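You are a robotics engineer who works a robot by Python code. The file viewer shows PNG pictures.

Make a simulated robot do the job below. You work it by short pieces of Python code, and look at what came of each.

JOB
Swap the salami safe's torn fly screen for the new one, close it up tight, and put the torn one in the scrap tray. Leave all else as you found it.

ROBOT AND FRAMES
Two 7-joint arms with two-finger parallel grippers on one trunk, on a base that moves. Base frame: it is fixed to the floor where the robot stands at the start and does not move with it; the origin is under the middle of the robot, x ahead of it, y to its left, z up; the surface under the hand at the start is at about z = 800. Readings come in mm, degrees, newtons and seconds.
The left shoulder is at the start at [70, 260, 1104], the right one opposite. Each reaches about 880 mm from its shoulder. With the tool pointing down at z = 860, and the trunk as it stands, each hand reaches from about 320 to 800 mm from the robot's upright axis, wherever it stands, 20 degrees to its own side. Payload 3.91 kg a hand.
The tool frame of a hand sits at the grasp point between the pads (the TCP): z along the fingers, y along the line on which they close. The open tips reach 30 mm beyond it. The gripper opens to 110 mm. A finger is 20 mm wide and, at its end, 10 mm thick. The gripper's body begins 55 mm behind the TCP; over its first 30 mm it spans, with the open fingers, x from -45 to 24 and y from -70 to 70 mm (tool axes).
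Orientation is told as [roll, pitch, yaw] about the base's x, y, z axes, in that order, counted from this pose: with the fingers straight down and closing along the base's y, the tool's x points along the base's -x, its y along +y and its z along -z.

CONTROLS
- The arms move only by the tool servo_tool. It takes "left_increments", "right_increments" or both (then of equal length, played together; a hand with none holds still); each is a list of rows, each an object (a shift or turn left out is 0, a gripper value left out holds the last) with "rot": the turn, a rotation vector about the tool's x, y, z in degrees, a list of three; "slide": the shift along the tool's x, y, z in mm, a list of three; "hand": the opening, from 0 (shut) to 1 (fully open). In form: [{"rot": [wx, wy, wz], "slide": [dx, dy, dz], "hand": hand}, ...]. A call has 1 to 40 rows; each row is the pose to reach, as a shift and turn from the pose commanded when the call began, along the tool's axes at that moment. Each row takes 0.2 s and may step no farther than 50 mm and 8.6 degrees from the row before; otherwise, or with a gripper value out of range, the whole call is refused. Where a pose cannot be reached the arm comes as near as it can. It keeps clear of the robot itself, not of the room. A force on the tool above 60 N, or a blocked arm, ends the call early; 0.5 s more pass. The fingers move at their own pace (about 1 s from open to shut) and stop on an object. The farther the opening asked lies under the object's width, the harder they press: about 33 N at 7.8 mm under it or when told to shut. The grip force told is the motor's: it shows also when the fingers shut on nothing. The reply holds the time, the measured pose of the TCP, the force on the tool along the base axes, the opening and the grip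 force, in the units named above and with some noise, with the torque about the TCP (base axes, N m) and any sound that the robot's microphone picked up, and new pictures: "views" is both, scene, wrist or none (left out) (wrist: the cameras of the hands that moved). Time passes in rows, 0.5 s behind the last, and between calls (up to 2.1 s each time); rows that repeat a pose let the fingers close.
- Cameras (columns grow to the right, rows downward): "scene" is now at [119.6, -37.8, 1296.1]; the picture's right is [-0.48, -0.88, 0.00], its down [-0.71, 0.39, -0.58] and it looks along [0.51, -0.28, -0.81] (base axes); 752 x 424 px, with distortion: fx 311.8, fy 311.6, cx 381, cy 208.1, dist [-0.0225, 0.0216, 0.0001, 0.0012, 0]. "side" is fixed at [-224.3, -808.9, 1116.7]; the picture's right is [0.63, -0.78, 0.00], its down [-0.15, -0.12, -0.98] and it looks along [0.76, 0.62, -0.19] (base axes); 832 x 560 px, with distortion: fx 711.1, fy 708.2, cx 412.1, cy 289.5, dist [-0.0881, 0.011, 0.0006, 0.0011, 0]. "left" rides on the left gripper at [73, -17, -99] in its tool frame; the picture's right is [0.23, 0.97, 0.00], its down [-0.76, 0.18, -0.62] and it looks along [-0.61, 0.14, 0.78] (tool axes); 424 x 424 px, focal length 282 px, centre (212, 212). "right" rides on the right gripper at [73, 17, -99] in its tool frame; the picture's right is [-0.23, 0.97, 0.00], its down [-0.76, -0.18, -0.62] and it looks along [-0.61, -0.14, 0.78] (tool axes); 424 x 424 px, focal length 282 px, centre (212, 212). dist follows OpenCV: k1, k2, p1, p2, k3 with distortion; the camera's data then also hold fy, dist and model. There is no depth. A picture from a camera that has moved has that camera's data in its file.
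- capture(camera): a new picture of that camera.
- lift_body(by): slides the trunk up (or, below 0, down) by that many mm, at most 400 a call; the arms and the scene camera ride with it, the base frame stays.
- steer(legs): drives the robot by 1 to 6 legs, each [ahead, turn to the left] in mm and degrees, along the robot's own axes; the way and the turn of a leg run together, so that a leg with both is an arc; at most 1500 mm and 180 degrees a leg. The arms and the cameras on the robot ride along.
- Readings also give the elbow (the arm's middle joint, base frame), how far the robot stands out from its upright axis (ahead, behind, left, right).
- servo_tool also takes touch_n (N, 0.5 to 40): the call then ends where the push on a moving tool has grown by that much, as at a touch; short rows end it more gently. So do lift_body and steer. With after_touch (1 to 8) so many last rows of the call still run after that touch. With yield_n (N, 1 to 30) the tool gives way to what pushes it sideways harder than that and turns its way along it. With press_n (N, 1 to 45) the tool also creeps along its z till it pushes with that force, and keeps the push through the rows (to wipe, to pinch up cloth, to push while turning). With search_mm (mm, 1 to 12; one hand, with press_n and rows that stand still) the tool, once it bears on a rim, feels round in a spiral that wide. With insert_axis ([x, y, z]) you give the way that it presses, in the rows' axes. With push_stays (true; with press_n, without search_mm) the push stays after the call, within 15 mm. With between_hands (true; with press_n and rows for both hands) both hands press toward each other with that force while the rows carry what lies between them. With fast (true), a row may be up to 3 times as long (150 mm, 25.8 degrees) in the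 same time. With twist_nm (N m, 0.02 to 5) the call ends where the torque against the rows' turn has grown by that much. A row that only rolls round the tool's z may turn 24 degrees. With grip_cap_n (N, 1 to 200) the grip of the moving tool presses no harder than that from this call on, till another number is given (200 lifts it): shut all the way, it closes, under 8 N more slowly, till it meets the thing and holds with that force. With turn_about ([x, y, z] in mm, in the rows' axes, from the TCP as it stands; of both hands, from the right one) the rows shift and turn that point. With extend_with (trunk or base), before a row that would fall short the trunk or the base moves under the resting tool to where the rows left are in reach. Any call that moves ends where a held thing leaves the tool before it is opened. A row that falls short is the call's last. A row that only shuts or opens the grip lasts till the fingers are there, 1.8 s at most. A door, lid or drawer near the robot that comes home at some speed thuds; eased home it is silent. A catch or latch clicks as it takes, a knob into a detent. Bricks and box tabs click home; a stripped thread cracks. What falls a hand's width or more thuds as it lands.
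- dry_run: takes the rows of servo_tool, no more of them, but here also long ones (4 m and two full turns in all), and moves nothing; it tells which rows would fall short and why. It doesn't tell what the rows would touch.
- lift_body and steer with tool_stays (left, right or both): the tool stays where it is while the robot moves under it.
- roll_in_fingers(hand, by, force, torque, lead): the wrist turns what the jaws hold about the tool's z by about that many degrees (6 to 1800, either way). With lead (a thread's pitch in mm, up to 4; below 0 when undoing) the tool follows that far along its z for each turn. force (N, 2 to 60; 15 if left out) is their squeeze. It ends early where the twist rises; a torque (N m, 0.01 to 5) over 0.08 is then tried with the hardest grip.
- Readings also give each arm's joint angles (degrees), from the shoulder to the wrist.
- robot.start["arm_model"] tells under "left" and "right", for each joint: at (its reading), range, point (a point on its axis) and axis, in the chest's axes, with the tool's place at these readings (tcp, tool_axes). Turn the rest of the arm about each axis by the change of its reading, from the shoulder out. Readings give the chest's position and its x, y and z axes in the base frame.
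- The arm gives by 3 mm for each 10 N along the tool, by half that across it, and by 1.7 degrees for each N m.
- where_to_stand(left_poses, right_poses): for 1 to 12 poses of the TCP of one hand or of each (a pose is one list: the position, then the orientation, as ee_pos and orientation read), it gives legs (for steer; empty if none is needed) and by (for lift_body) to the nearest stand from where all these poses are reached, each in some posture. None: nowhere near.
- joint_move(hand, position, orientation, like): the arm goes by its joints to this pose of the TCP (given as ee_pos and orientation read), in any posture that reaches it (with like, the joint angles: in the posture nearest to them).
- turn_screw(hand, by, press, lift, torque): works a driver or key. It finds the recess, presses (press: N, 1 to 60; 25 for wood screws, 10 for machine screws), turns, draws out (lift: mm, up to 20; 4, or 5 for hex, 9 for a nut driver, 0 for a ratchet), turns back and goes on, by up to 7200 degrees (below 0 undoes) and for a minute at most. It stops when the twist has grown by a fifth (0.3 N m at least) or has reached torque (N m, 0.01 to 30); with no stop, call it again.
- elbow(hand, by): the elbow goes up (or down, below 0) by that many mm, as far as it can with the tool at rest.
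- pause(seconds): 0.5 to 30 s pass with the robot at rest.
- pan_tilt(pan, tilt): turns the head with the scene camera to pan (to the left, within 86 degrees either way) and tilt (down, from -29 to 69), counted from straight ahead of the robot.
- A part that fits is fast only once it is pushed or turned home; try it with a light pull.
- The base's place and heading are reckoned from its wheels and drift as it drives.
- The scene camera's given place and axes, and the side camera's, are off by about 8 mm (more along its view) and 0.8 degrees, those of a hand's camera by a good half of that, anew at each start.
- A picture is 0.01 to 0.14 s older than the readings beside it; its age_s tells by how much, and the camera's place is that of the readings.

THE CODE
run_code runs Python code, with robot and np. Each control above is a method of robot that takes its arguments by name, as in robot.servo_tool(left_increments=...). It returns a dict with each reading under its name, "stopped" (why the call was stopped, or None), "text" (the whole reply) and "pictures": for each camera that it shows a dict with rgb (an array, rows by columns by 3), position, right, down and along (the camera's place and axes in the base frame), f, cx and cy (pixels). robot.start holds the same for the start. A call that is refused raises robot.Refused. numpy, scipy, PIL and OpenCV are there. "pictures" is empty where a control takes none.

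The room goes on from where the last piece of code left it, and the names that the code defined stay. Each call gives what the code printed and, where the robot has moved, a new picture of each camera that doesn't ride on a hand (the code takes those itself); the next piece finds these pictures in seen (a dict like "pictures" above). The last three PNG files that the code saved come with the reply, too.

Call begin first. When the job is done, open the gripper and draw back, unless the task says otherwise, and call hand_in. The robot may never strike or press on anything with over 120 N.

Request:
begin()

```text
The code runs in /workdir/runs/start0.
clock: 0.0
left_ee_pos: [556.7, 121.8, 1169.4]
left_orientation: [-0.1, 0.0, 0.0]
left_ft_force: [-0.1, 0.3, 0.9]
left_wrist_torque: [0.02, -0.01, -0.02]
left_opening: 110.0
left_grip_force: 0.0
left_joint angles: [140.3, -1.5, -130.9, 64.0, -83.6, 61.9, 139.3]
left_elbow: [325.8, 224.7, 1380.6]
right_ee_pos: [349.5, -167.2, 1152.4]
right_orientation: [0.1, 0.1, 0.0]
right_ft_force: [0.2, -0.4, -0.2]
right_wrist_torque: [-0.01, 0.01, -0.01]
right_opening: 110.0
right_grip_force: 0.0
right_joint angles: [142.6, 27.9, -89.8, 122.8, -83.6, 52.4, -171.8]
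right_elbow: [281.9, -410.9, 1380.2]
trunk travel left (down, up): [-614.0, 326.0]
robot x, y, heading: [0.6, 2.4, 0.1]
stands out: [611.0, 284.0, 328.0, 470.0]
chest position: [0.6, 0.3, 1103.0]
chest axes: [[1.0, 0.0, -0.0002], [0.0, 1.0, 0.0001], [0.0002, -0.0001, 1.0]]
head pan, tilt: [-28.5, 54.2]
at 0 s; pictures: scene, side
```

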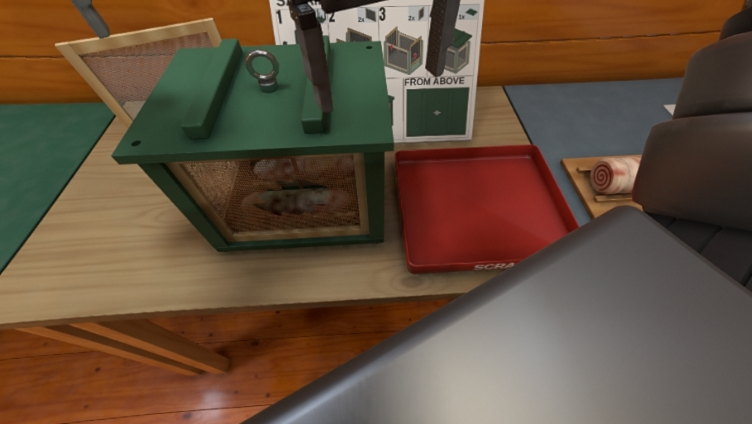

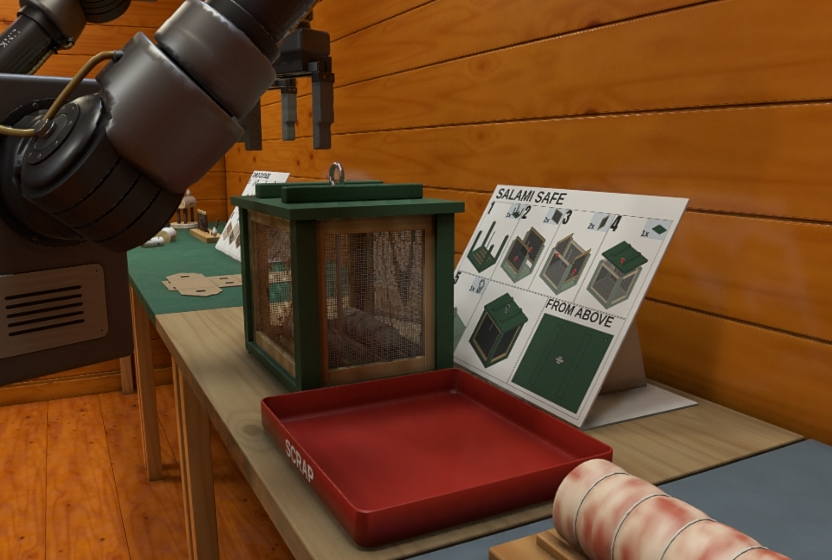

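```python
from PIL import Image
import cv2, json
print(robot.start.keys())
print(robot.start['arm_model'])
def save(p, name, s=2, crop=None):
    im = Image.fromarray(np.asarray(p['rgb']).astype(np.uint8))
    if crop: im = im.crop(crop)
    im = im.resize((int(im.width*s), int(im.height*s)), Image.LANCZOS)
    im.save(name)
r = robot.capture(camera='left'); L=r['pictures']['left']
r = robot.capture(camera='right'); R=r['pictures']['right']
print({k:v for k,v in L.items() if k!='rgb'})
save(L,'l.png'); save(R,'r.png')
save(robot.start['pictures']['side'],'s.png',3,(420,160,720,450))
print({k:v for k,v in robot.start['pictures']['scene'].items() if k!='rgb'})
```

```text
dict_keys(['stopped', 'text', 'clock', 'left_ee_pos', 'left_orientation', 'left_ft_force', 'left_wrist_torque', 'left_opening', 'left_grip_force', 'left_joint angles', 'left_elbow', 'right_ee_pos', 'right_orientation', 'right_ft_force', 'right_wrist_torque', 'right_opening', 'right_grip_force', 'right_joint angles', 'right_elbow', 'trunk travel left (down, up)', 'robot x, y, heading', 'stands out', 'chest position', 'chest axes', 'head pan, tilt', 'pictures', 'arm_model'])
{'left': {'at': [140.35, -1.53, -130.94, 63.98, -83.65, 61.88, 139.34], 'range': [[-66.0, 170.0], [-23.0, 147.0], [-147.0, 147.0], [2.0, 144.0], [-84.0, 84.0], [-115.0, 115.0], [-172.0, 172.0]], 'point': [[69.8, 187.9, 0.1], [69.8, 260.2, 0.1], [142.2, 257.2, 87.4], [326.4, 226.7, 277.9], [504.9, 76.0, 293.2], [556.8, 120.6, 256.7], [556.8, 120.6, 201.7]], 'axis': [[0.0, -1.0, 0.0001], [-0.7701, 0.0, 0.638], [-0.6378, 0.0267, -0.7698], [0.5929, 0.6549, -0.4685], [-0.3575, -0.3073, -0.8819], [-0.6516, 0.7586, -0.0002], [-0.0002, 0.0002, 1.0]], 'slides': [False, False, False, False, False, False, False], 'tcp': [556.8, 120.5, 66.7], 'tool_axes':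 [[-1.0, 0.0, -0.0002], [0.0, 1.0, -0.0002], [0.0002, -0.0002, -1.0]]}, 'right': {'at': [142.6, 27.87, -89.78, 122.76, -83.65, 52.38, -171.84], 'range': [[-66.0, 170.0], [-23.0, 147.0], [-147.0, 147.0], [2.0, 144.0], [-84.0, 84.0], [-115.0, 115.0], [-172.0, 172.0]], 'point': [[69.8, -187.7, 0.1], [69.8, -260.1, 0.1], [130.8, -313.1, 79.8], [281.7, -409.5, 277.5], [287.7, -175.6, 286.8], [348.6, -166.8, 239.6], [348.6, -166.7, 184.6]], 'axis': [[0.0, -1.0, 0.0001], [0.7945, 0.0, -0.6072], [0.5368, -0.4673, 0.7025], [-0.7956, -0.0034, 0.6058], [0.6033, 0.0854, 0.7929], [-0.1421, 0.9899, 0.0015], [0.0011, 0.0017, -1.0]], 'slides': [False, False, False, False, False, False, False], 'tcp': [348.8, -166.5, 49.6], 'tool_axes': [[-1.0, -0.0001, -0.0011], [-0.0001, 1.0, 0.0017], [0.0011, 0.0017, -1.0]]}}
{'position': array([ 483. ,  105. , 1268.2]), 'right': array([-2.283e-01,  9.735e-01,  1.000e-04]), 'down': array([0.7614, 0.1785, 0.6232]), 'along': array([ 0.6068,  0.1424, -0.7821]), 'f': 282.3, 'cx': 212.0, 'cy': 212.0, 'age_s': 0.034}
{'position': array([ 119.6,  -37.8, 1296.1]), 'right': array([-0.4772, -0.8788,  0.    ]), 'down': array([-0.7129,  0.3871, -0.5847]), 'along': array([ 0.5138, -0.279 , -0.8113]), 'f': 311.8, 'cx': 381.0, 'cy': 208.1, 'fy': 311.6, 'dist': array([-0.0225,  0.0216,  0.0001,  0.0012,  0.    ]), 'model': 'radial', 'age_s': 0.029}
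at 0 s; pictures: l.png, r.png, s.png
```

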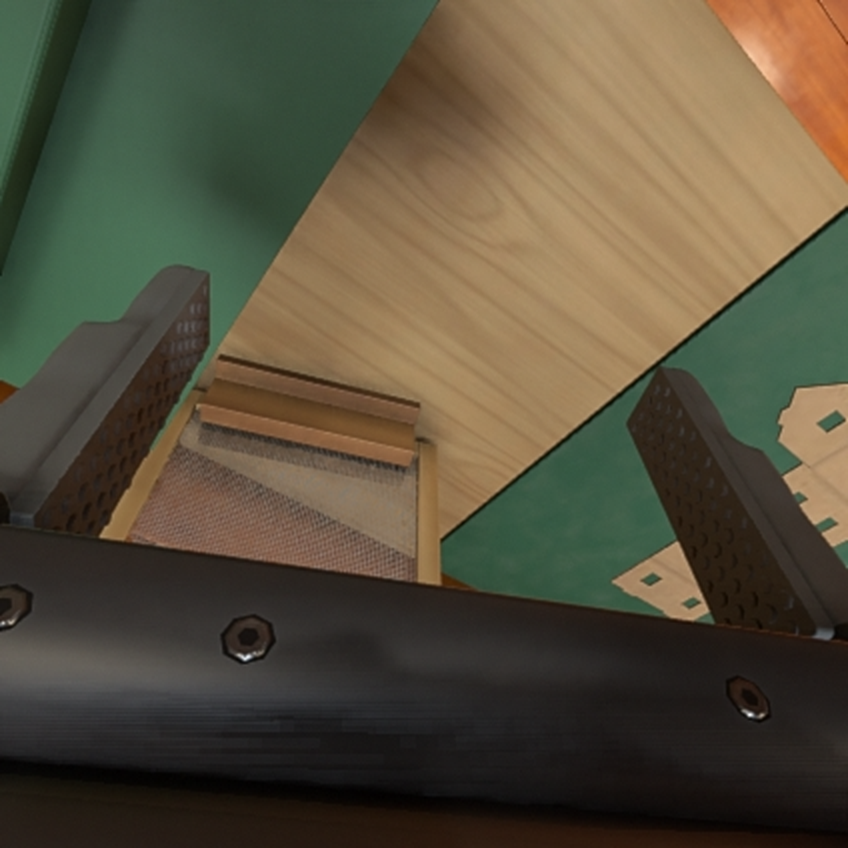

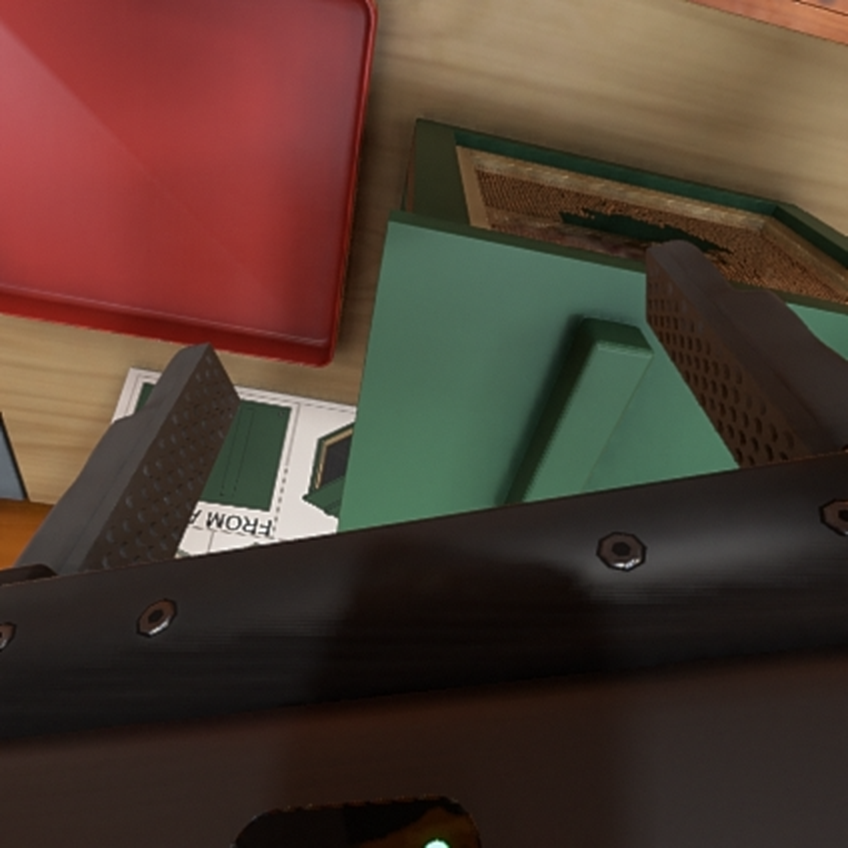

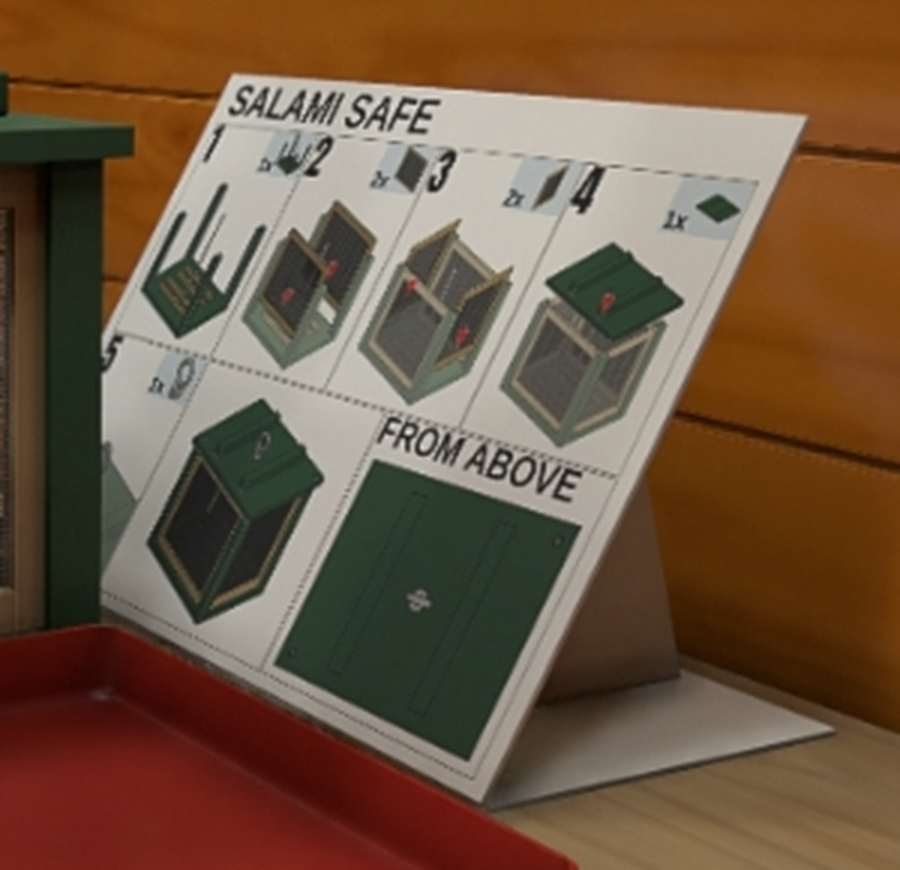

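```python
from scipy.spatial.transform import Rotation as Rot
R0 = np.diag([-1.,1.,-1.])
def ori2R(o): return Rot.from_euler('xyz', o, degrees=True).as_matrix() @ R0
def R2ori(R): return Rot.from_matrix(R @ R0.T).as_euler('xyz', degrees=True)
def ray(p, u, v):
    fx=p['f']; fy=p.get('fy',fx)
    if 'dist' in p:
        K=np.array([[fx,0,p['cx']],[0,fy,p['cy']],[0,0,1]])
        x,y=cv2.undistortPoints(np.array([[[u,v]]],float),K,np.array(p['dist'],float))[0,0]
    else:
        x=(u-p['cx'])/fx; y=(v-p['cy'])/fy
    d=np.array(p['right'])*x+np.array(p['down'])*y+np.array(p['along'])
    return np.array(p['position'],float), d/np.linalg.norm(d)
def onz(p,u,v,z):
    o,d=ray(p,u,v); return o+d*(z-o[2])/d[2]
def proj(p,X):
    X=np.atleast_2d(np.array(X,float))-p['position']
    c=np.stack([X@p['right'],X@p['down'],X@p['along']],1)
    fx=p['f']; fy=p.get('fy',fx)
    K=np.array([[fx,0,p['cx']],[0,fy,p['cy']],[0,0,1]])
    uv,_=cv2.projectPoints(c,np.zeros(3),np.zeros(3),K,np.array(p.get('dist',np.zeros(5)),float))
    return uv[:,0,:]
def tri(obs):
    A=np.zeros((3,3)); b=np.zeros(3); rs=[]
    for p,u,v in obs:
        o,d=ray(p,u,v); M=np.eye(3)-np.outer(d,d); A+=M; b+=M@o; rs.append((o,M))
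    X=np.linalg.solve(A,b)
    return X,[round(float(np.linalg.norm(M@(X-o))),1) for o,M in rs]
np.set_printoptions(precision=2,suppress=True,linewidth=160)
S0=robot.start['pictures']['scene']; SD0=robot.start['pictures']['side']; L0=L; R0p=R
r=robot.pan_tilt(pan=-10,tilt=42); S1=r['pictures']['scene']; save(S1,'a.png',2)
r=robot.pan_tilt(pan=20,tilt=45); S2=r['pictures']['scene']; save(S2,'b.png',2)
r=robot.pan_tilt(pan=-25,tilt=38); S3=r['pictures']['scene']; save(S3,'c.png',2)
print(r['text'])
```

```text
clock: 4.1
left_ee_pos: [556.7, 121.8, 1169.4]
left_orientation: [-0.1, 0.0, 0.0]
left_ft_force: [0.1, 0.3, -0.5]
left_wrist_torque: [0.0, 0.01, -0.01]
left_opening: 110.0
left_grip_force: 0.1
left_joint angles: [140.3, -1.5, -130.9, 64.0, -83.6, 61.9, 139.3]
left_elbow: [325.8, 224.7, 1380.6]
right_ee_pos: [349.5, -167.2, 1152.4]
right_orientation: [0.1, 0.1, 0.0]
right_ft_force: [-0.3, 0.2, -0.3]
right_wrist_torque: [0.01, 0.02, -0.02]
right_opening: 110.0
right_grip_force: 0.1
right_joint angles: [142.6, 27.9, -89.8, 122.8, -83.6, 52.4, -171.8]
right_elbow: [281.9, -410.9, 1380.2]
trunk travel left (down, up): [-614.0, 326.0]
robot x, y, heading: [0.6, 2.4, 0.1]
stands out: [611.0, 284.0, 328.0, 470.0]
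chest position: [0.6, 0.3, 1103.0]
chest axes: [[1.0, 0.0, -0.0002], [0.0, 1.0, 0.0001], [0.0002, -0.0001, 1.0]]
head pan, tilt: [-25.1, 37.9]
at 4 s; pictures: scene, side, a.png, b.png, c.png
```

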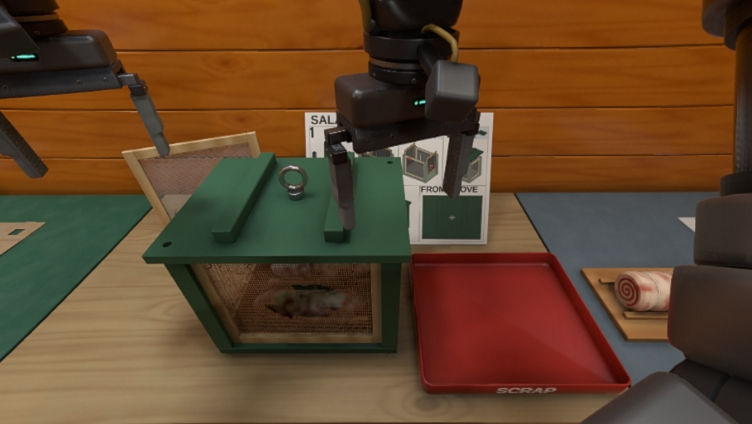

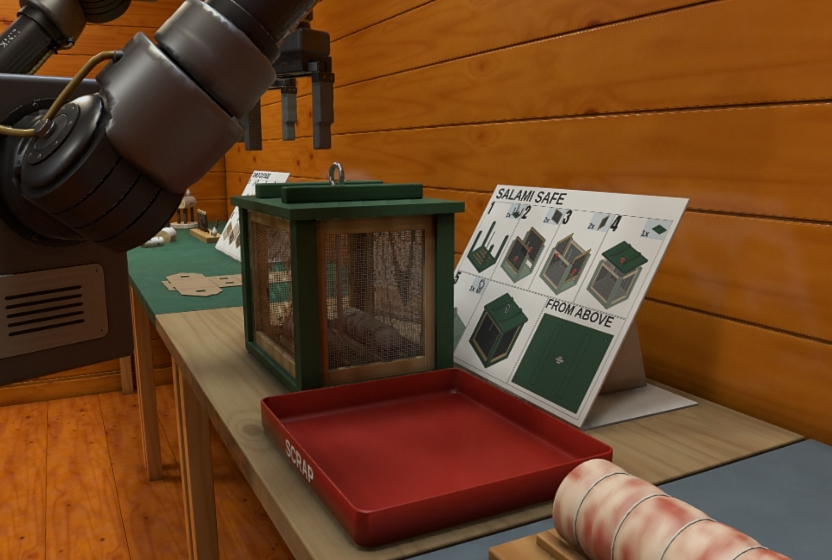

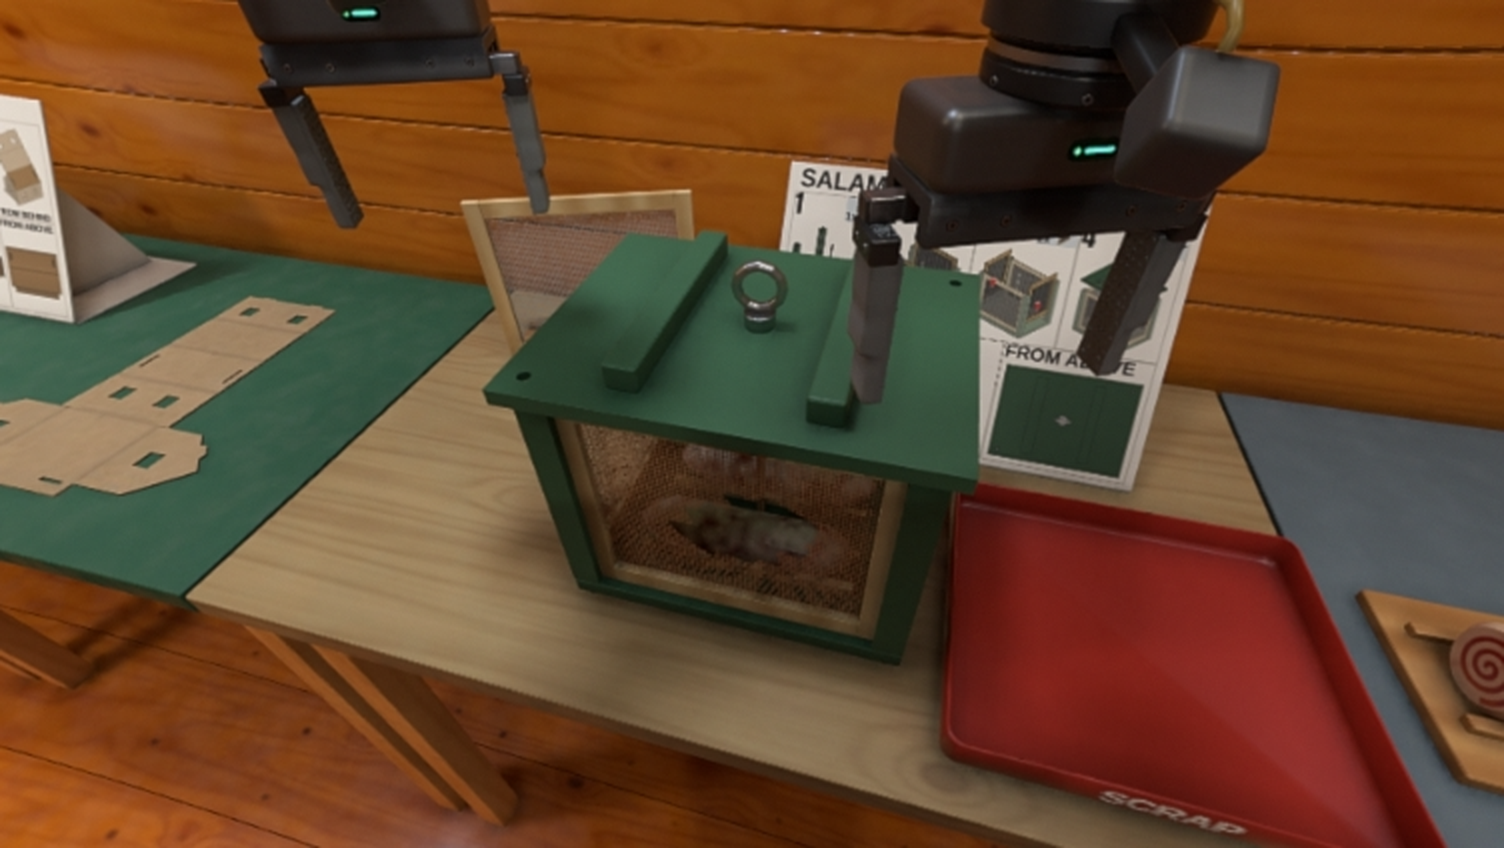

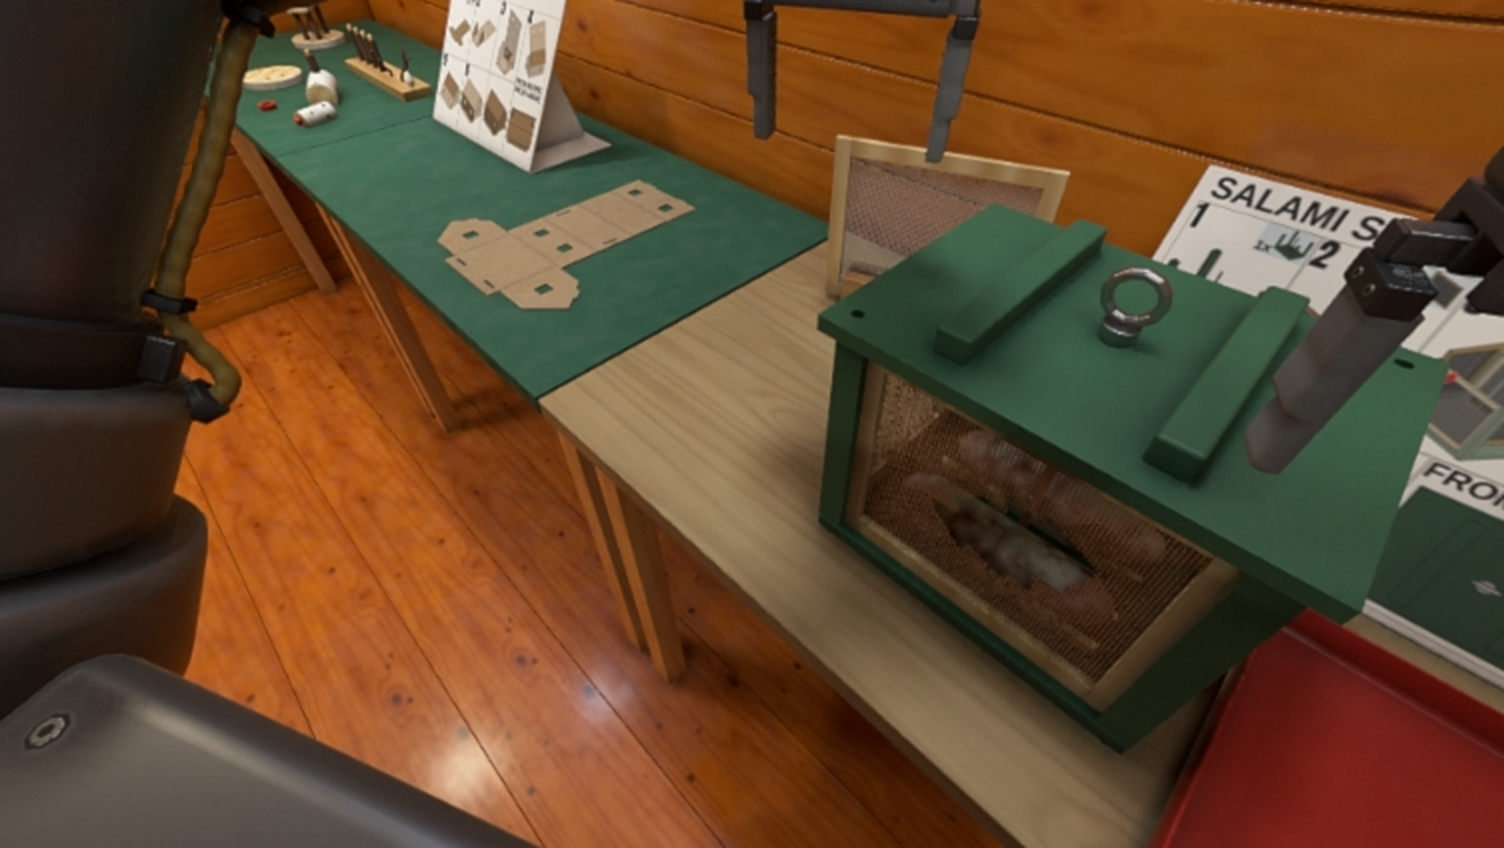

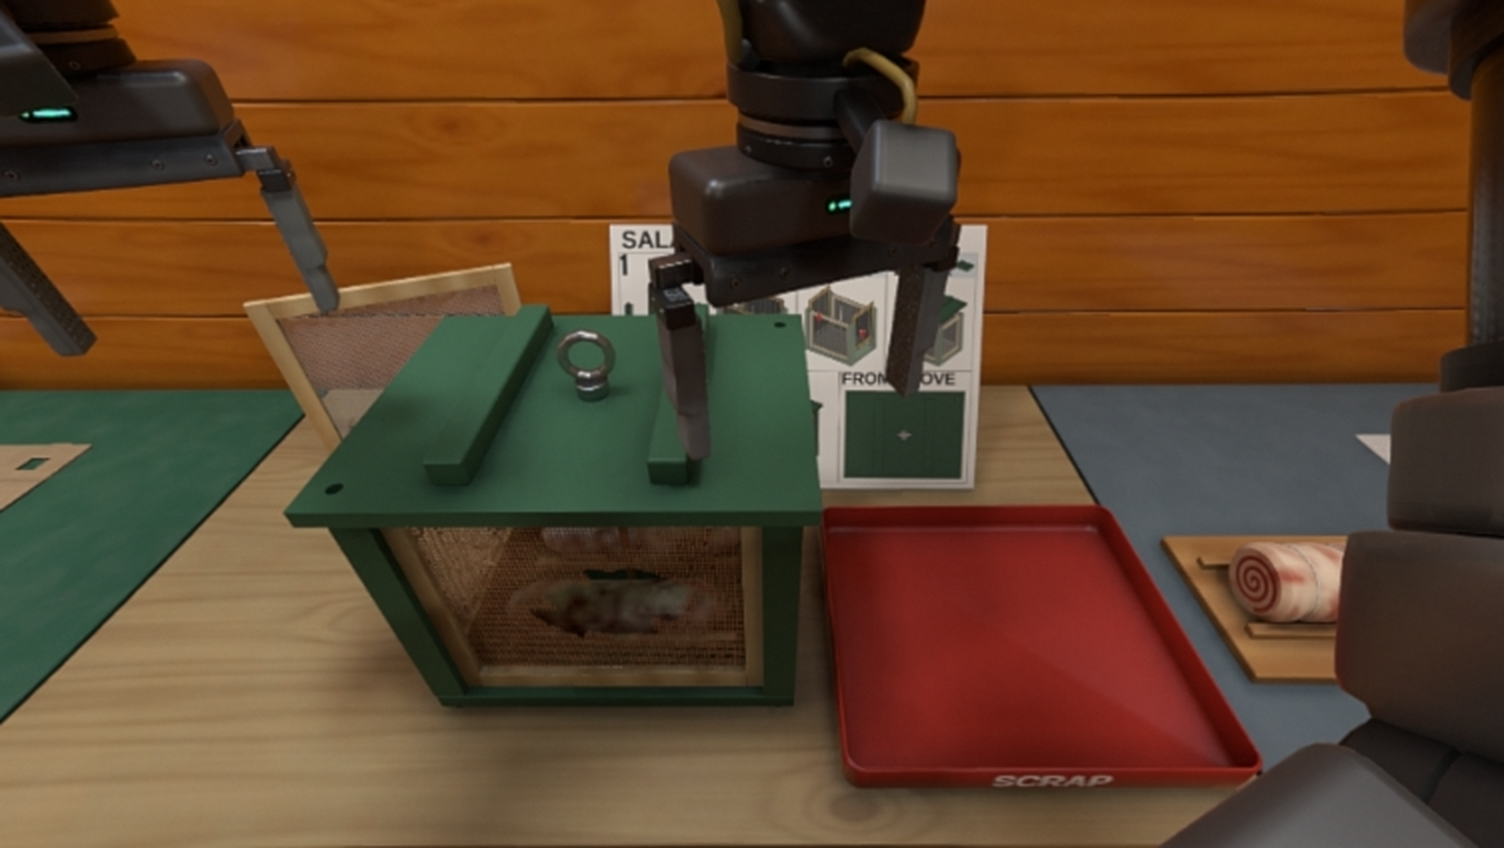

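```python
save(SD0,'s.png',4,(220,140,480,400))
print('FL',tri([(S3,143,257),(SD0,231,197)]))
print('FR',tri([(S3,410.5,257),(SD0,291,205)]))
print('BR',tri([(S3,400.5,157.5),(SD0,465,201)]))
print('ring',tri([(S3,293,177.5),(SD0,337,174)]))
print('baseFR',tri([(S3,397.5,353),(SD0,298,392)]))
for n,uv in dict(tFL=(186/2,600/2),tBL=(495/2,310/2),tBR=(1218/2,392/2),tF2=(1100/2,840/2)).items(): print(n,onz(S1,*uv,800))
for n,uv in dict(bFL=(442/2,706/2),bFR=(795/2,705/2),trBL=(822/2,508/2),trBR=(1105/2,506/2),trFL=(846/2,770/2),trFR=(1262/2,765/2),cardR=(974/2,488/2)).items(): print(n,onz(S3,*uv,800 if n[0]!='t' else 830))
```

```text
FL (array([ 469.22,  106.49, 1053.8 ]), [7.5, 7.5])
FR (array([ 341.27, -172.81, 1058.09]), [3.0, 3.0])
BR (array([ 554.8 , -273.07, 1055.91]), [2.8, 2.8])
ring (array([ 510.37,  -82.49, 1090.1 ]), [4.2, 4.2])
baseFR (array([ 349.33, -169.05,  823.67]), [5.2, 5.2])
tFL [543.09 456.83 800.  ]
tBL [1009.32  242.7   800.  ]
tBR [ 642.88 -702.63  800.  ]
tF2 [ 220.88 -271.44  800.  ]
bFL [492.    95.29 800.  ]
bFR [ 365.54 -178.8   800.  ]
trBL [ 532.95 -297.54  830.  ]
trBR [ 405.12 -576.57  830.  ]
trFL [ 292.36 -182.26  830.  ]
trFR [ 165.29 -464.9   830.  ]
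cardR [ 509.   -492.33  800.  ]
at 4 s; pictures: s.png
```

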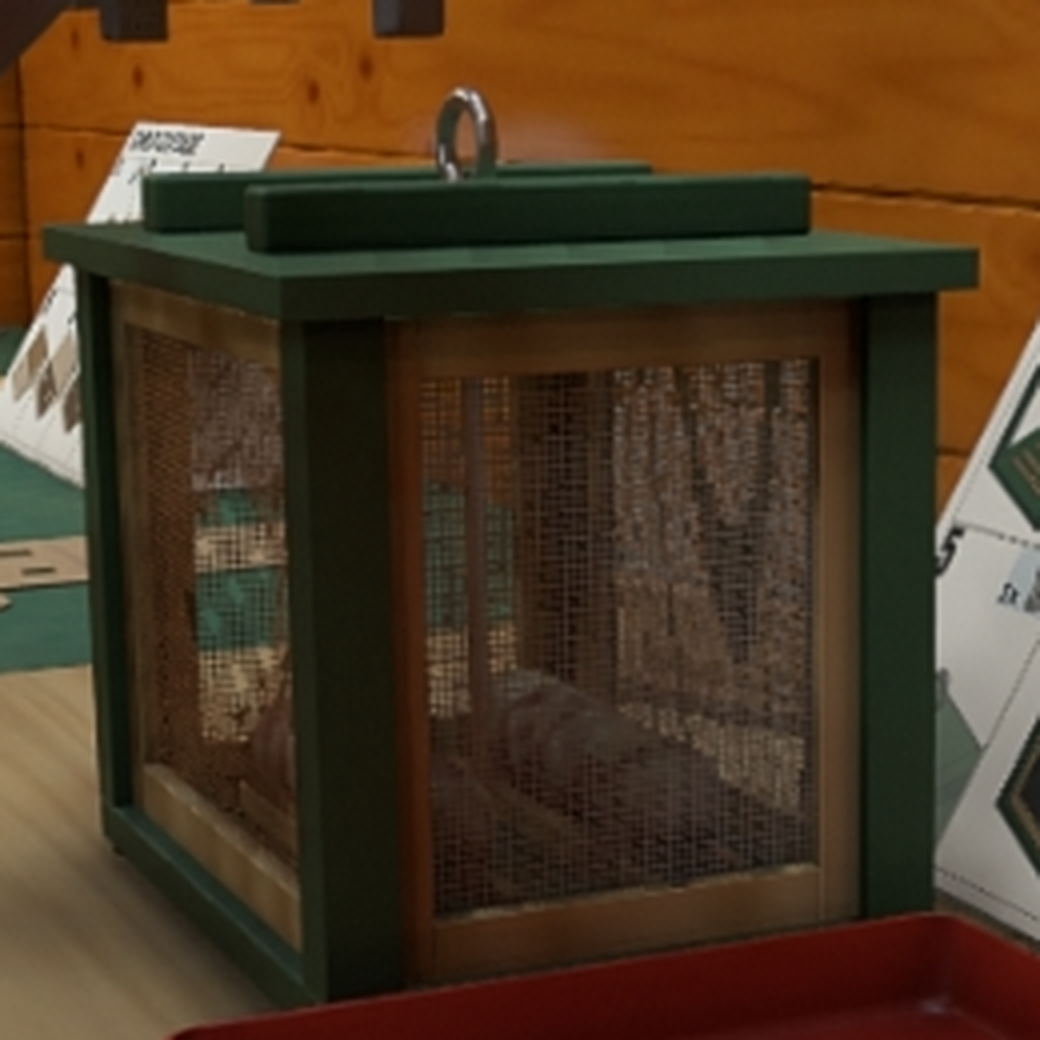

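```python
ST={'r':r}
def upd(r):
    ST['r']=r; return r
def pose(h):
    r=ST['r']; return np.array(r[h+'_ee_pos'],float), ori2R(r[h+'_orientation'])
def brief(r,hs=('left','right')):
    s=f"t={r['clock']} stopped={r['stopped']}"
    for h in hs:
        s+=f"\n {h}: p={r[h+'_ee_pos']} o={r[h+'_orientation']} F={r[h+'_ft_force']} T={r[h+'_wrist_torque']} open={r[h+'_opening']} grip={r[h+'_grip_force']} q={r[h+'_joint angles']}"
    known=('clock','left_','right_','trunk travel','robot x','stands out','chest','head pan')
    ex=[l for l in r['text'].split('\n') if not l.startswith(known)]
    if ex: s+='\n  >> '+' | '.join(ex)
    print(s)
def mkrows(h,wps,step=30,rstep=6,grip=None,hold=0):
    p0,Ra=pose(h); rows=[]; pp,Rp=p0,Ra
    for p,Rn in wps:
        p=np.array(p,float); Rn=Rp if Rn is None else Rn
        rv=Rot.from_matrix(Rp.T@Rn).as_rotvec()
        n=max(1,int(np.ceil(max(np.linalg.norm(p-pp)/step,np.degrees(np.linalg.norm(rv))/rstep))))
        for i in range(1,n+1):
            pi=pp+(p-pp)*i/n; Ri=Rp@Rot.from_rotvec(rv*i/n).as_matrix()
            row={'slide':(Ra.T@(pi-p0)).tolist(),'rot':np.degrees(Rot.from_matrix(Ra.T@Ri).as_rotvec()).tolist()}
            if grip is not None: row['hand']=grip
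            rows.append(row)
        pp,Rp=p,Rn
    rows+= [dict(rows[-1]) for _ in range(hold)]
    return rows
def go(h,p,Rn=None,step=30,rstep=6,grip=None,hold=0,q=False,**kw):
    rows=mkrows(h,[(p,Rn)],step,rstep,grip,hold)
    r=upd(robot.servo_tool(**{h+'_increments':rows},**kw))
    if not q or r['stopped']: brief(r,(h,))
    return r
def rel(h,d,step=30,grip=None,hold=0,q=False,**kw):
    p,Rn=pose(h); return go(h,p+np.array(d,float),Rn,step=step,grip=grip,hold=hold,q=q,**kw)
def dry(h,wps,step=50,rstep=8):
    rows=mkrows(h,wps,step,rstep)
    if len(rows)>40: rows=mkrows(h,wps,1e4,170)
    r=robot.dry_run(**{h+'_increments':rows}); print(r['text']); return r
def cap(c,name=None,s=2,crop=None):
    p=robot.capture(camera=c)['pictures'][c]
    if name: save(p,name,s,crop)
    return p
def grip(h,mm,n=1,**kw):
    r=upd(robot.servo_tool(**{h+'_increments':[{'hand':mm/110.}]*n},**kw)); brief(r,(h,)); return r
r=upd(robot.lift_body(by=200)); brief(r)
r=upd(robot.pan_tilt(pan=-10,tilt=55)); S4=r['pictures']['scene']; save(S4,'a.png',2)
L1=cap('left','l.png'); R1=cap('right','r.png')
```

```text
t=7.1 stopped=None
 left: p=[558.2, 119.2, 1370.3] o=[-0.1, 0.0, 0.0] F=[0.6, -0.1, 0.6] T=[0.02, -0.04, 0.01] open=110.0 grip=0.2 q=[140.5, -1.8, -131.5, 63.7, -83.6, 62.4, 139.0]
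 right: p=[349.6, -167.3, 1352.8] o=[0.1, 0.1, 0.0] F=[-0.3, 1.1, 0.3] T=[-0.02, -0.04, 0.02] open=110.0 grip=0.1 q=[142.8, 27.9, -89.7, 122.6, -83.8, 52.7, -172.1]
at 8 s; pictures: scene, side, a.png, l.png, r.png
```

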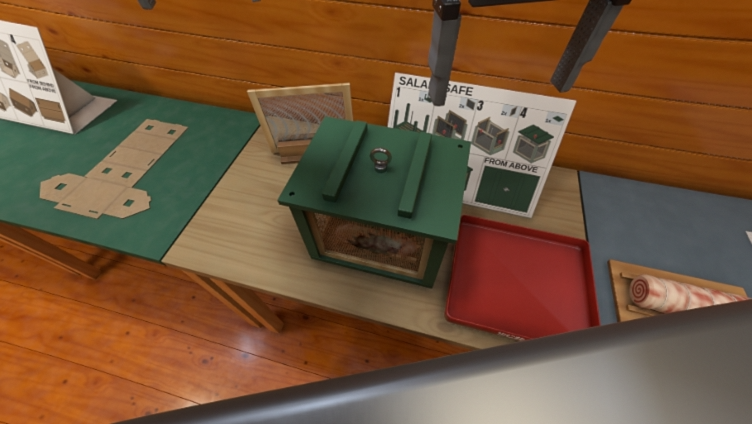

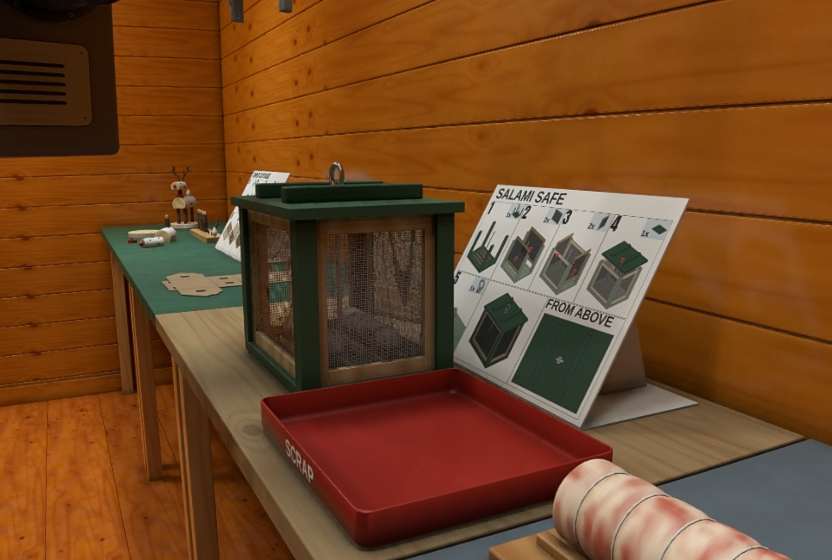

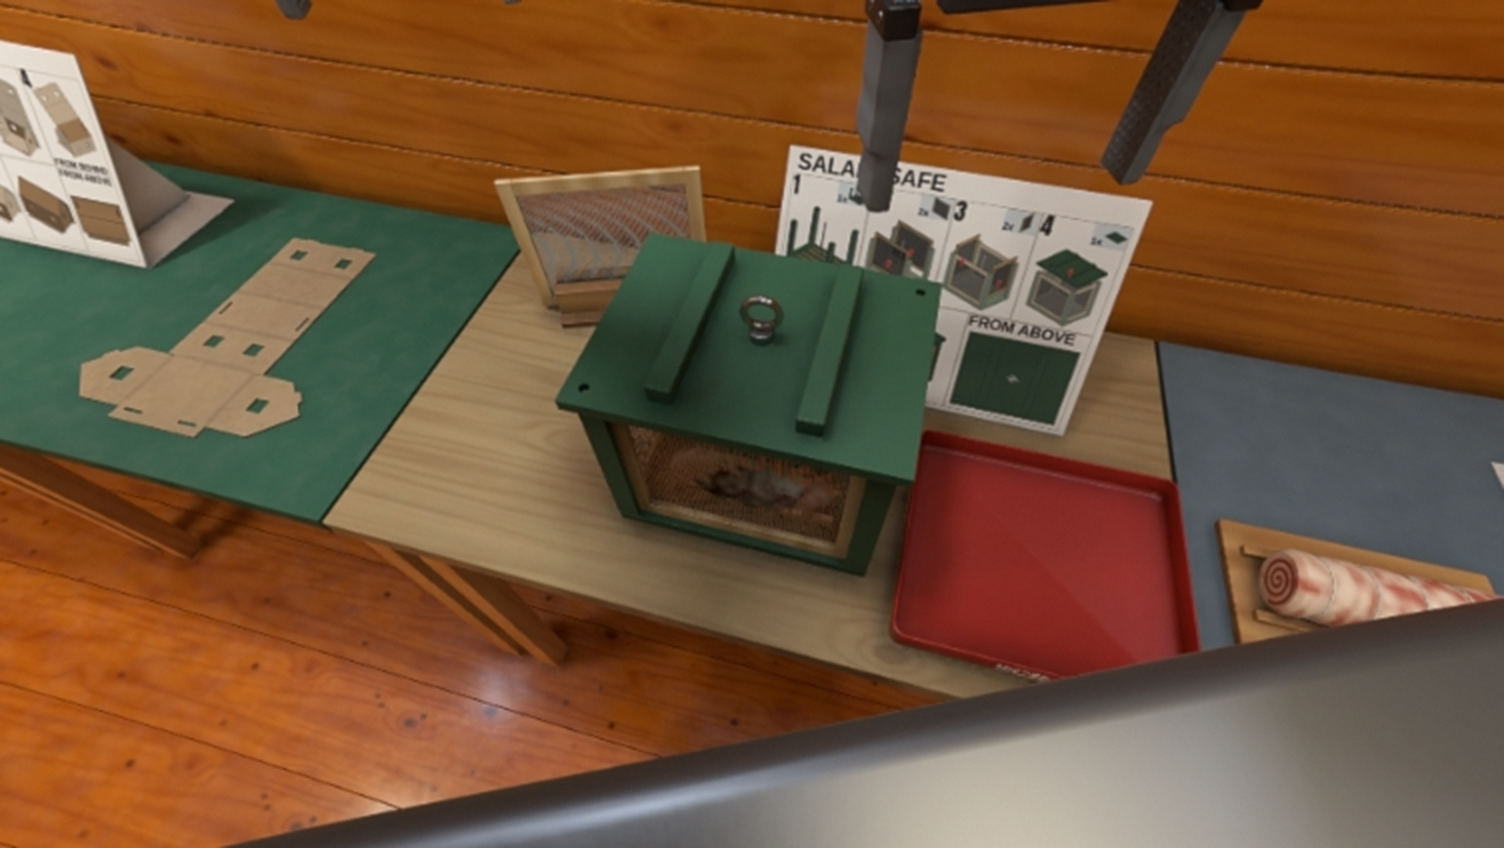

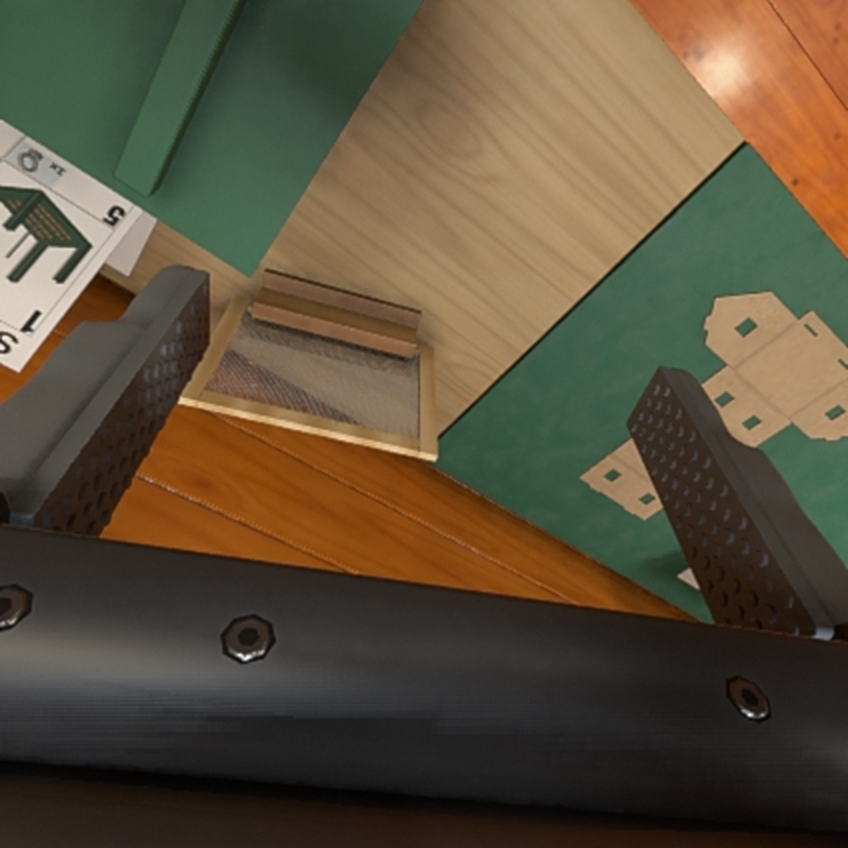

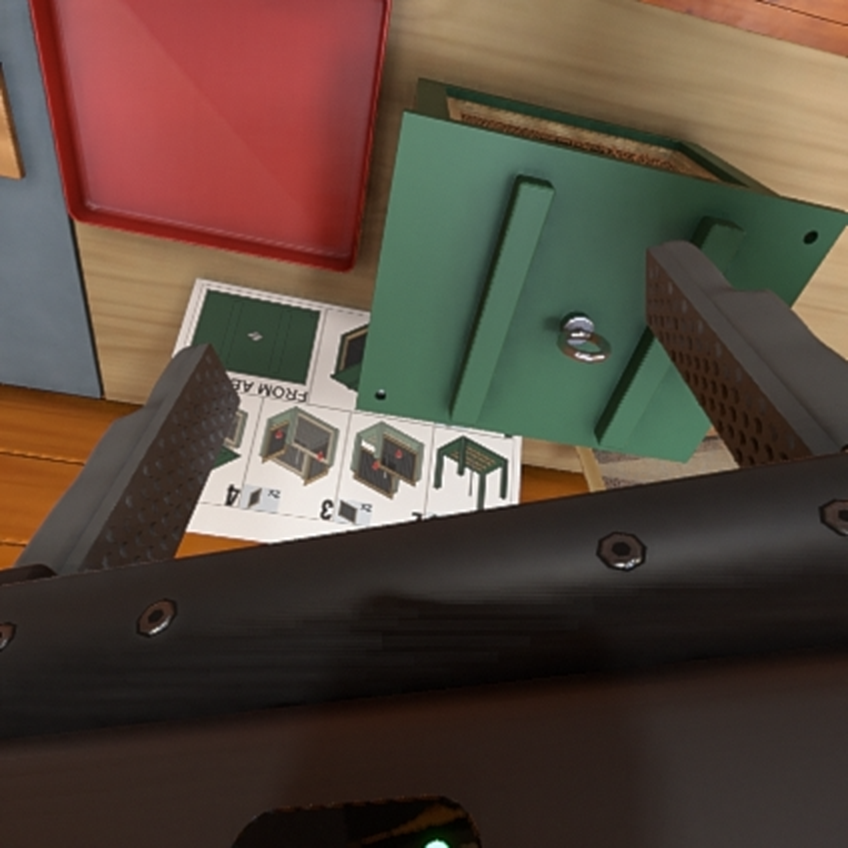

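```python
def t2(*obs):
    X,e=tri([(p,u/2,v/2) for p,u,v in obs]); return X,e
th=np.radians(-25); A=np.array([np.cos(th),np.sin(th),0]); B=np.array([-np.sin(th),np.cos(th),0]); Z=np.array([0,0,1.])
def ab(X): return np.array([X@A,X@B,X[2]])
def pr(n,res): print(n,res[0],ab(res[0]),res[1])
pr('new TL',t2((S4,496,180),(S3,244,303),(L1,437,458),(S2,838,135)))
pr('new TR',t2((S4,699,166),(S3,512,263),(L1,179,401),(S2,1070,171)))
pr('holder FL',t2((S4,563,327),(L1,421,310),(L0,420,403)))
pr('holder FR',t2((L1,266,268),(L0,219,354)))
pr('lid FL',t2((S4,558,402),(S3,286,514),(R1,847,212)))
pr('lid FR',t2((S4,914,477),(S3,821,514),(R1,405,112),(R0p,389,222)))
pr('lid BR',t2((S4,941,284),(S3,801,315),(R1,356,410)))
pr('lid BL',t2((S4,649,235),(S3,447,318),(R1,686,462),(L1,249,279)))
pr('hole FL',t2((S4,584,387),(S3,334,489),(R1,811,237)))
pr('hole BR',t2((S4,920,292),(S3,780,325),(R1,380,395)))
pr('ring',t2((S4,761,312),(S3,586,355),(R1,584,345)))
pr('table FL',t2((S4,324,521),(S1,186,598),(L1,746,141)))
pr('table BL',t2((S4,520,250),(S1,495,308),(L1,438,440)))
pr('table BR',t2((S4,1157,340),(S1,1218,392),(R1,103,399)))
pr('tray BL',t2((R0p,331,365),(R1,352,269)))
pr('tray BR',t2((S4,1177,482),(S3,1105,506),(R1,73,219)))
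pr('card BR',t2((S4,1063,435),(S3,974,488),(R1,198,279)))
pr('card TR',t2((S4,1153,201),(S3,987,225),(SD0,689*2,198*2)))
pr('base FR',t2((S4,866,575),(S3,795,705),(R1,419,78),(R0p,417,119)))
```

```text
new TL [ 870.95  201.2  1024.94] [ 704.32  550.43 1024.94] [3.8, 5.1, 6.0, 3.0]
new TR [ 855.53  -58.24 1025.25] [ 799.98  308.78 1025.25] [1.4, 5.8, 2.7, 4.9]
holder FL [816.09 174.72 805.76] [665.79 503.25 805.76] [5.8, 1.9, 4.2]
holder FR [803.89 -21.7  804.45] [737.74 320.07 804.45] [0.9, 0.9]
lid FL [ 464.65  100.7  1066.52] [ 378.56  287.63 1066.52] [3.2, 1.8, 2.1]
lid FR [ 338.24 -173.37 1067.11] [ 379.82  -14.18 1067.11] [6.1, 2.5, 2.2, 4.7]
lid BR [ 553.44 -272.47 1059.93] [ 616.74  -13.05 1059.93] [2.9, 0.3, 2.5]
lid BL [ 694.83   10.9  1050.78] [ 625.12  303.53 1050.78] [1.3, 4.8, 4.3, 2.3]
hole FL [ 476.82   78.84 1066.63] [ 398.83  272.96 1066.63] [3.3, 2.8, 1.8]
hole BR [ 542.04 -246.7  1062.53] [ 595.52    5.49 1062.53] [3.9, 0.5, 3.5]
ring [ 510.04  -82.66 1095.63] [ 497.19  140.64 1095.63] [3.7, 1.4, 2.5]
table FL [543.69 461.32 802.95] [297.79 647.88 802.95] [5.3, 4.8, 10.1]
table BL [1041.55  253.06  782.43] [837.02 669.52 782.43] [2.7, 2.3, 3.2]
table BR [ 628.29 -686.28  815.09] [ 859.46 -356.45  815.09] [2.7, 2.7, 3.7]
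tray BL [ 512.12 -286.89  842.2 ] [585.39 -43.58 842.2 ] [0.2, 0.2]
tray BR [ 389.11 -547.32  859.6 ] [ 583.96 -331.59  859.6 ] [2.0, 2.2, 2.2]
card BR [ 489.31 -468.15  829.2 ] [ 641.31 -217.5   829.2 ] [2.4, 1.1, 1.7]
card TR [ 632.11 -541.3  1067.92] [ 801.64 -223.44 1067.92] [1.6, 1.8, 2.5]
base FR [ 349.41 -169.58  838.34] [388.34  -6.02 838.34] [3.6, 1.1, 0.6, 2.9]
at 8 s; pictures: none, as the robot has not moved
```

```python
from scipy.optimize import least_squares
AM=robot.start['arm_model']
def fk(h,q,full=False):
    m=AM[h]; Rr=np.eye(3); t=np.zeros(3); pts=[]
    for i in range(7):
        ax=np.array(m['axis'][i]); ax=ax/np.linalg.norm(ax); pt=np.array(m['point'][i])
        pts.append(Rr@pt+t)
        Ri=Rot.from_rotvec(ax*np.radians(q[i]-m['at'][i])).as_matrix()
        t=Rr@(pt-Ri@pt)+t; Rr=Rr@Ri
    p=Rr@np.array(m['tcp'])+t; Rt=Rr@np.array(m['tool_axes']).T
    return (p,Rt,pts) if full else (p,Rt)
for h in ('left','right'):
    p,Rt=fk(h,ST['r'][h+'_joint angles']); print(p+np.array(ST['r']['chest position']),R2ori(Rt))
def W(a,b,z): return a*A+b*B+z*Z
def yawR(y,roll=0,pitch=0): return ori2R([roll,pitch,y])
def P(a,b,z,Rm): return list(map(float,W(a,b,z)))+list(map(float,R2ori(Rm)))
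for ys in (-90,90):
  lp=[P(500,205,1090,yawR(-25)),P(440,535,850,yawR(-25)),P(752,430,1037,yawR(-3.4+ys)),P(752,430,1110,yawR(-3.4+ys)),P(400,141,1300,yawR(-25+ys)),P(400,141,1060,yawR(-25+ys))]
  for yr in (-90,90):
    Rt=Rot.from_rotvec(-B*np.radians(45)).as_matrix()@yawR(-25+yr)
    rp=[P(497,141,1105,yawR(-25+yr)),P(400,141,1060,yawR(-25+yr)),P(400,141,1300,yawR(-25+yr)),P(400,-190,960,Rt)]
    try:
        r=robot.where_to_stand(left_poses=lp,right_poses=rp); print(ys,yr,r['text'] if r else r)
    except robot.Refused as e: print(e)
```

```text
[ 556.02  119.27 1369.85] [ 0.04 -0.01 -0.06]
[ 348.36 -167.07 1351.87] [ 0.05 -0.05  0.08]
-90 -90 legs: [[0.0, 45.0], [212.1, 0.0], [0.0, -75.0]]
by: 0.0
-90 90 legs: [[0.0, 45.0], [212.1, 0.0], [0.0, -75.0]]
by: 0.0
90 -90 legs: [[0.0, 45.0], [212.1, 0.0], [0.0, -75.0]]
by: 0.0
90 90 legs: [[0.0, 45.0], [212.1, 0.0], [0.0, -75.0]]
by: 0.0
at 8 s; pictures: scene, side
```

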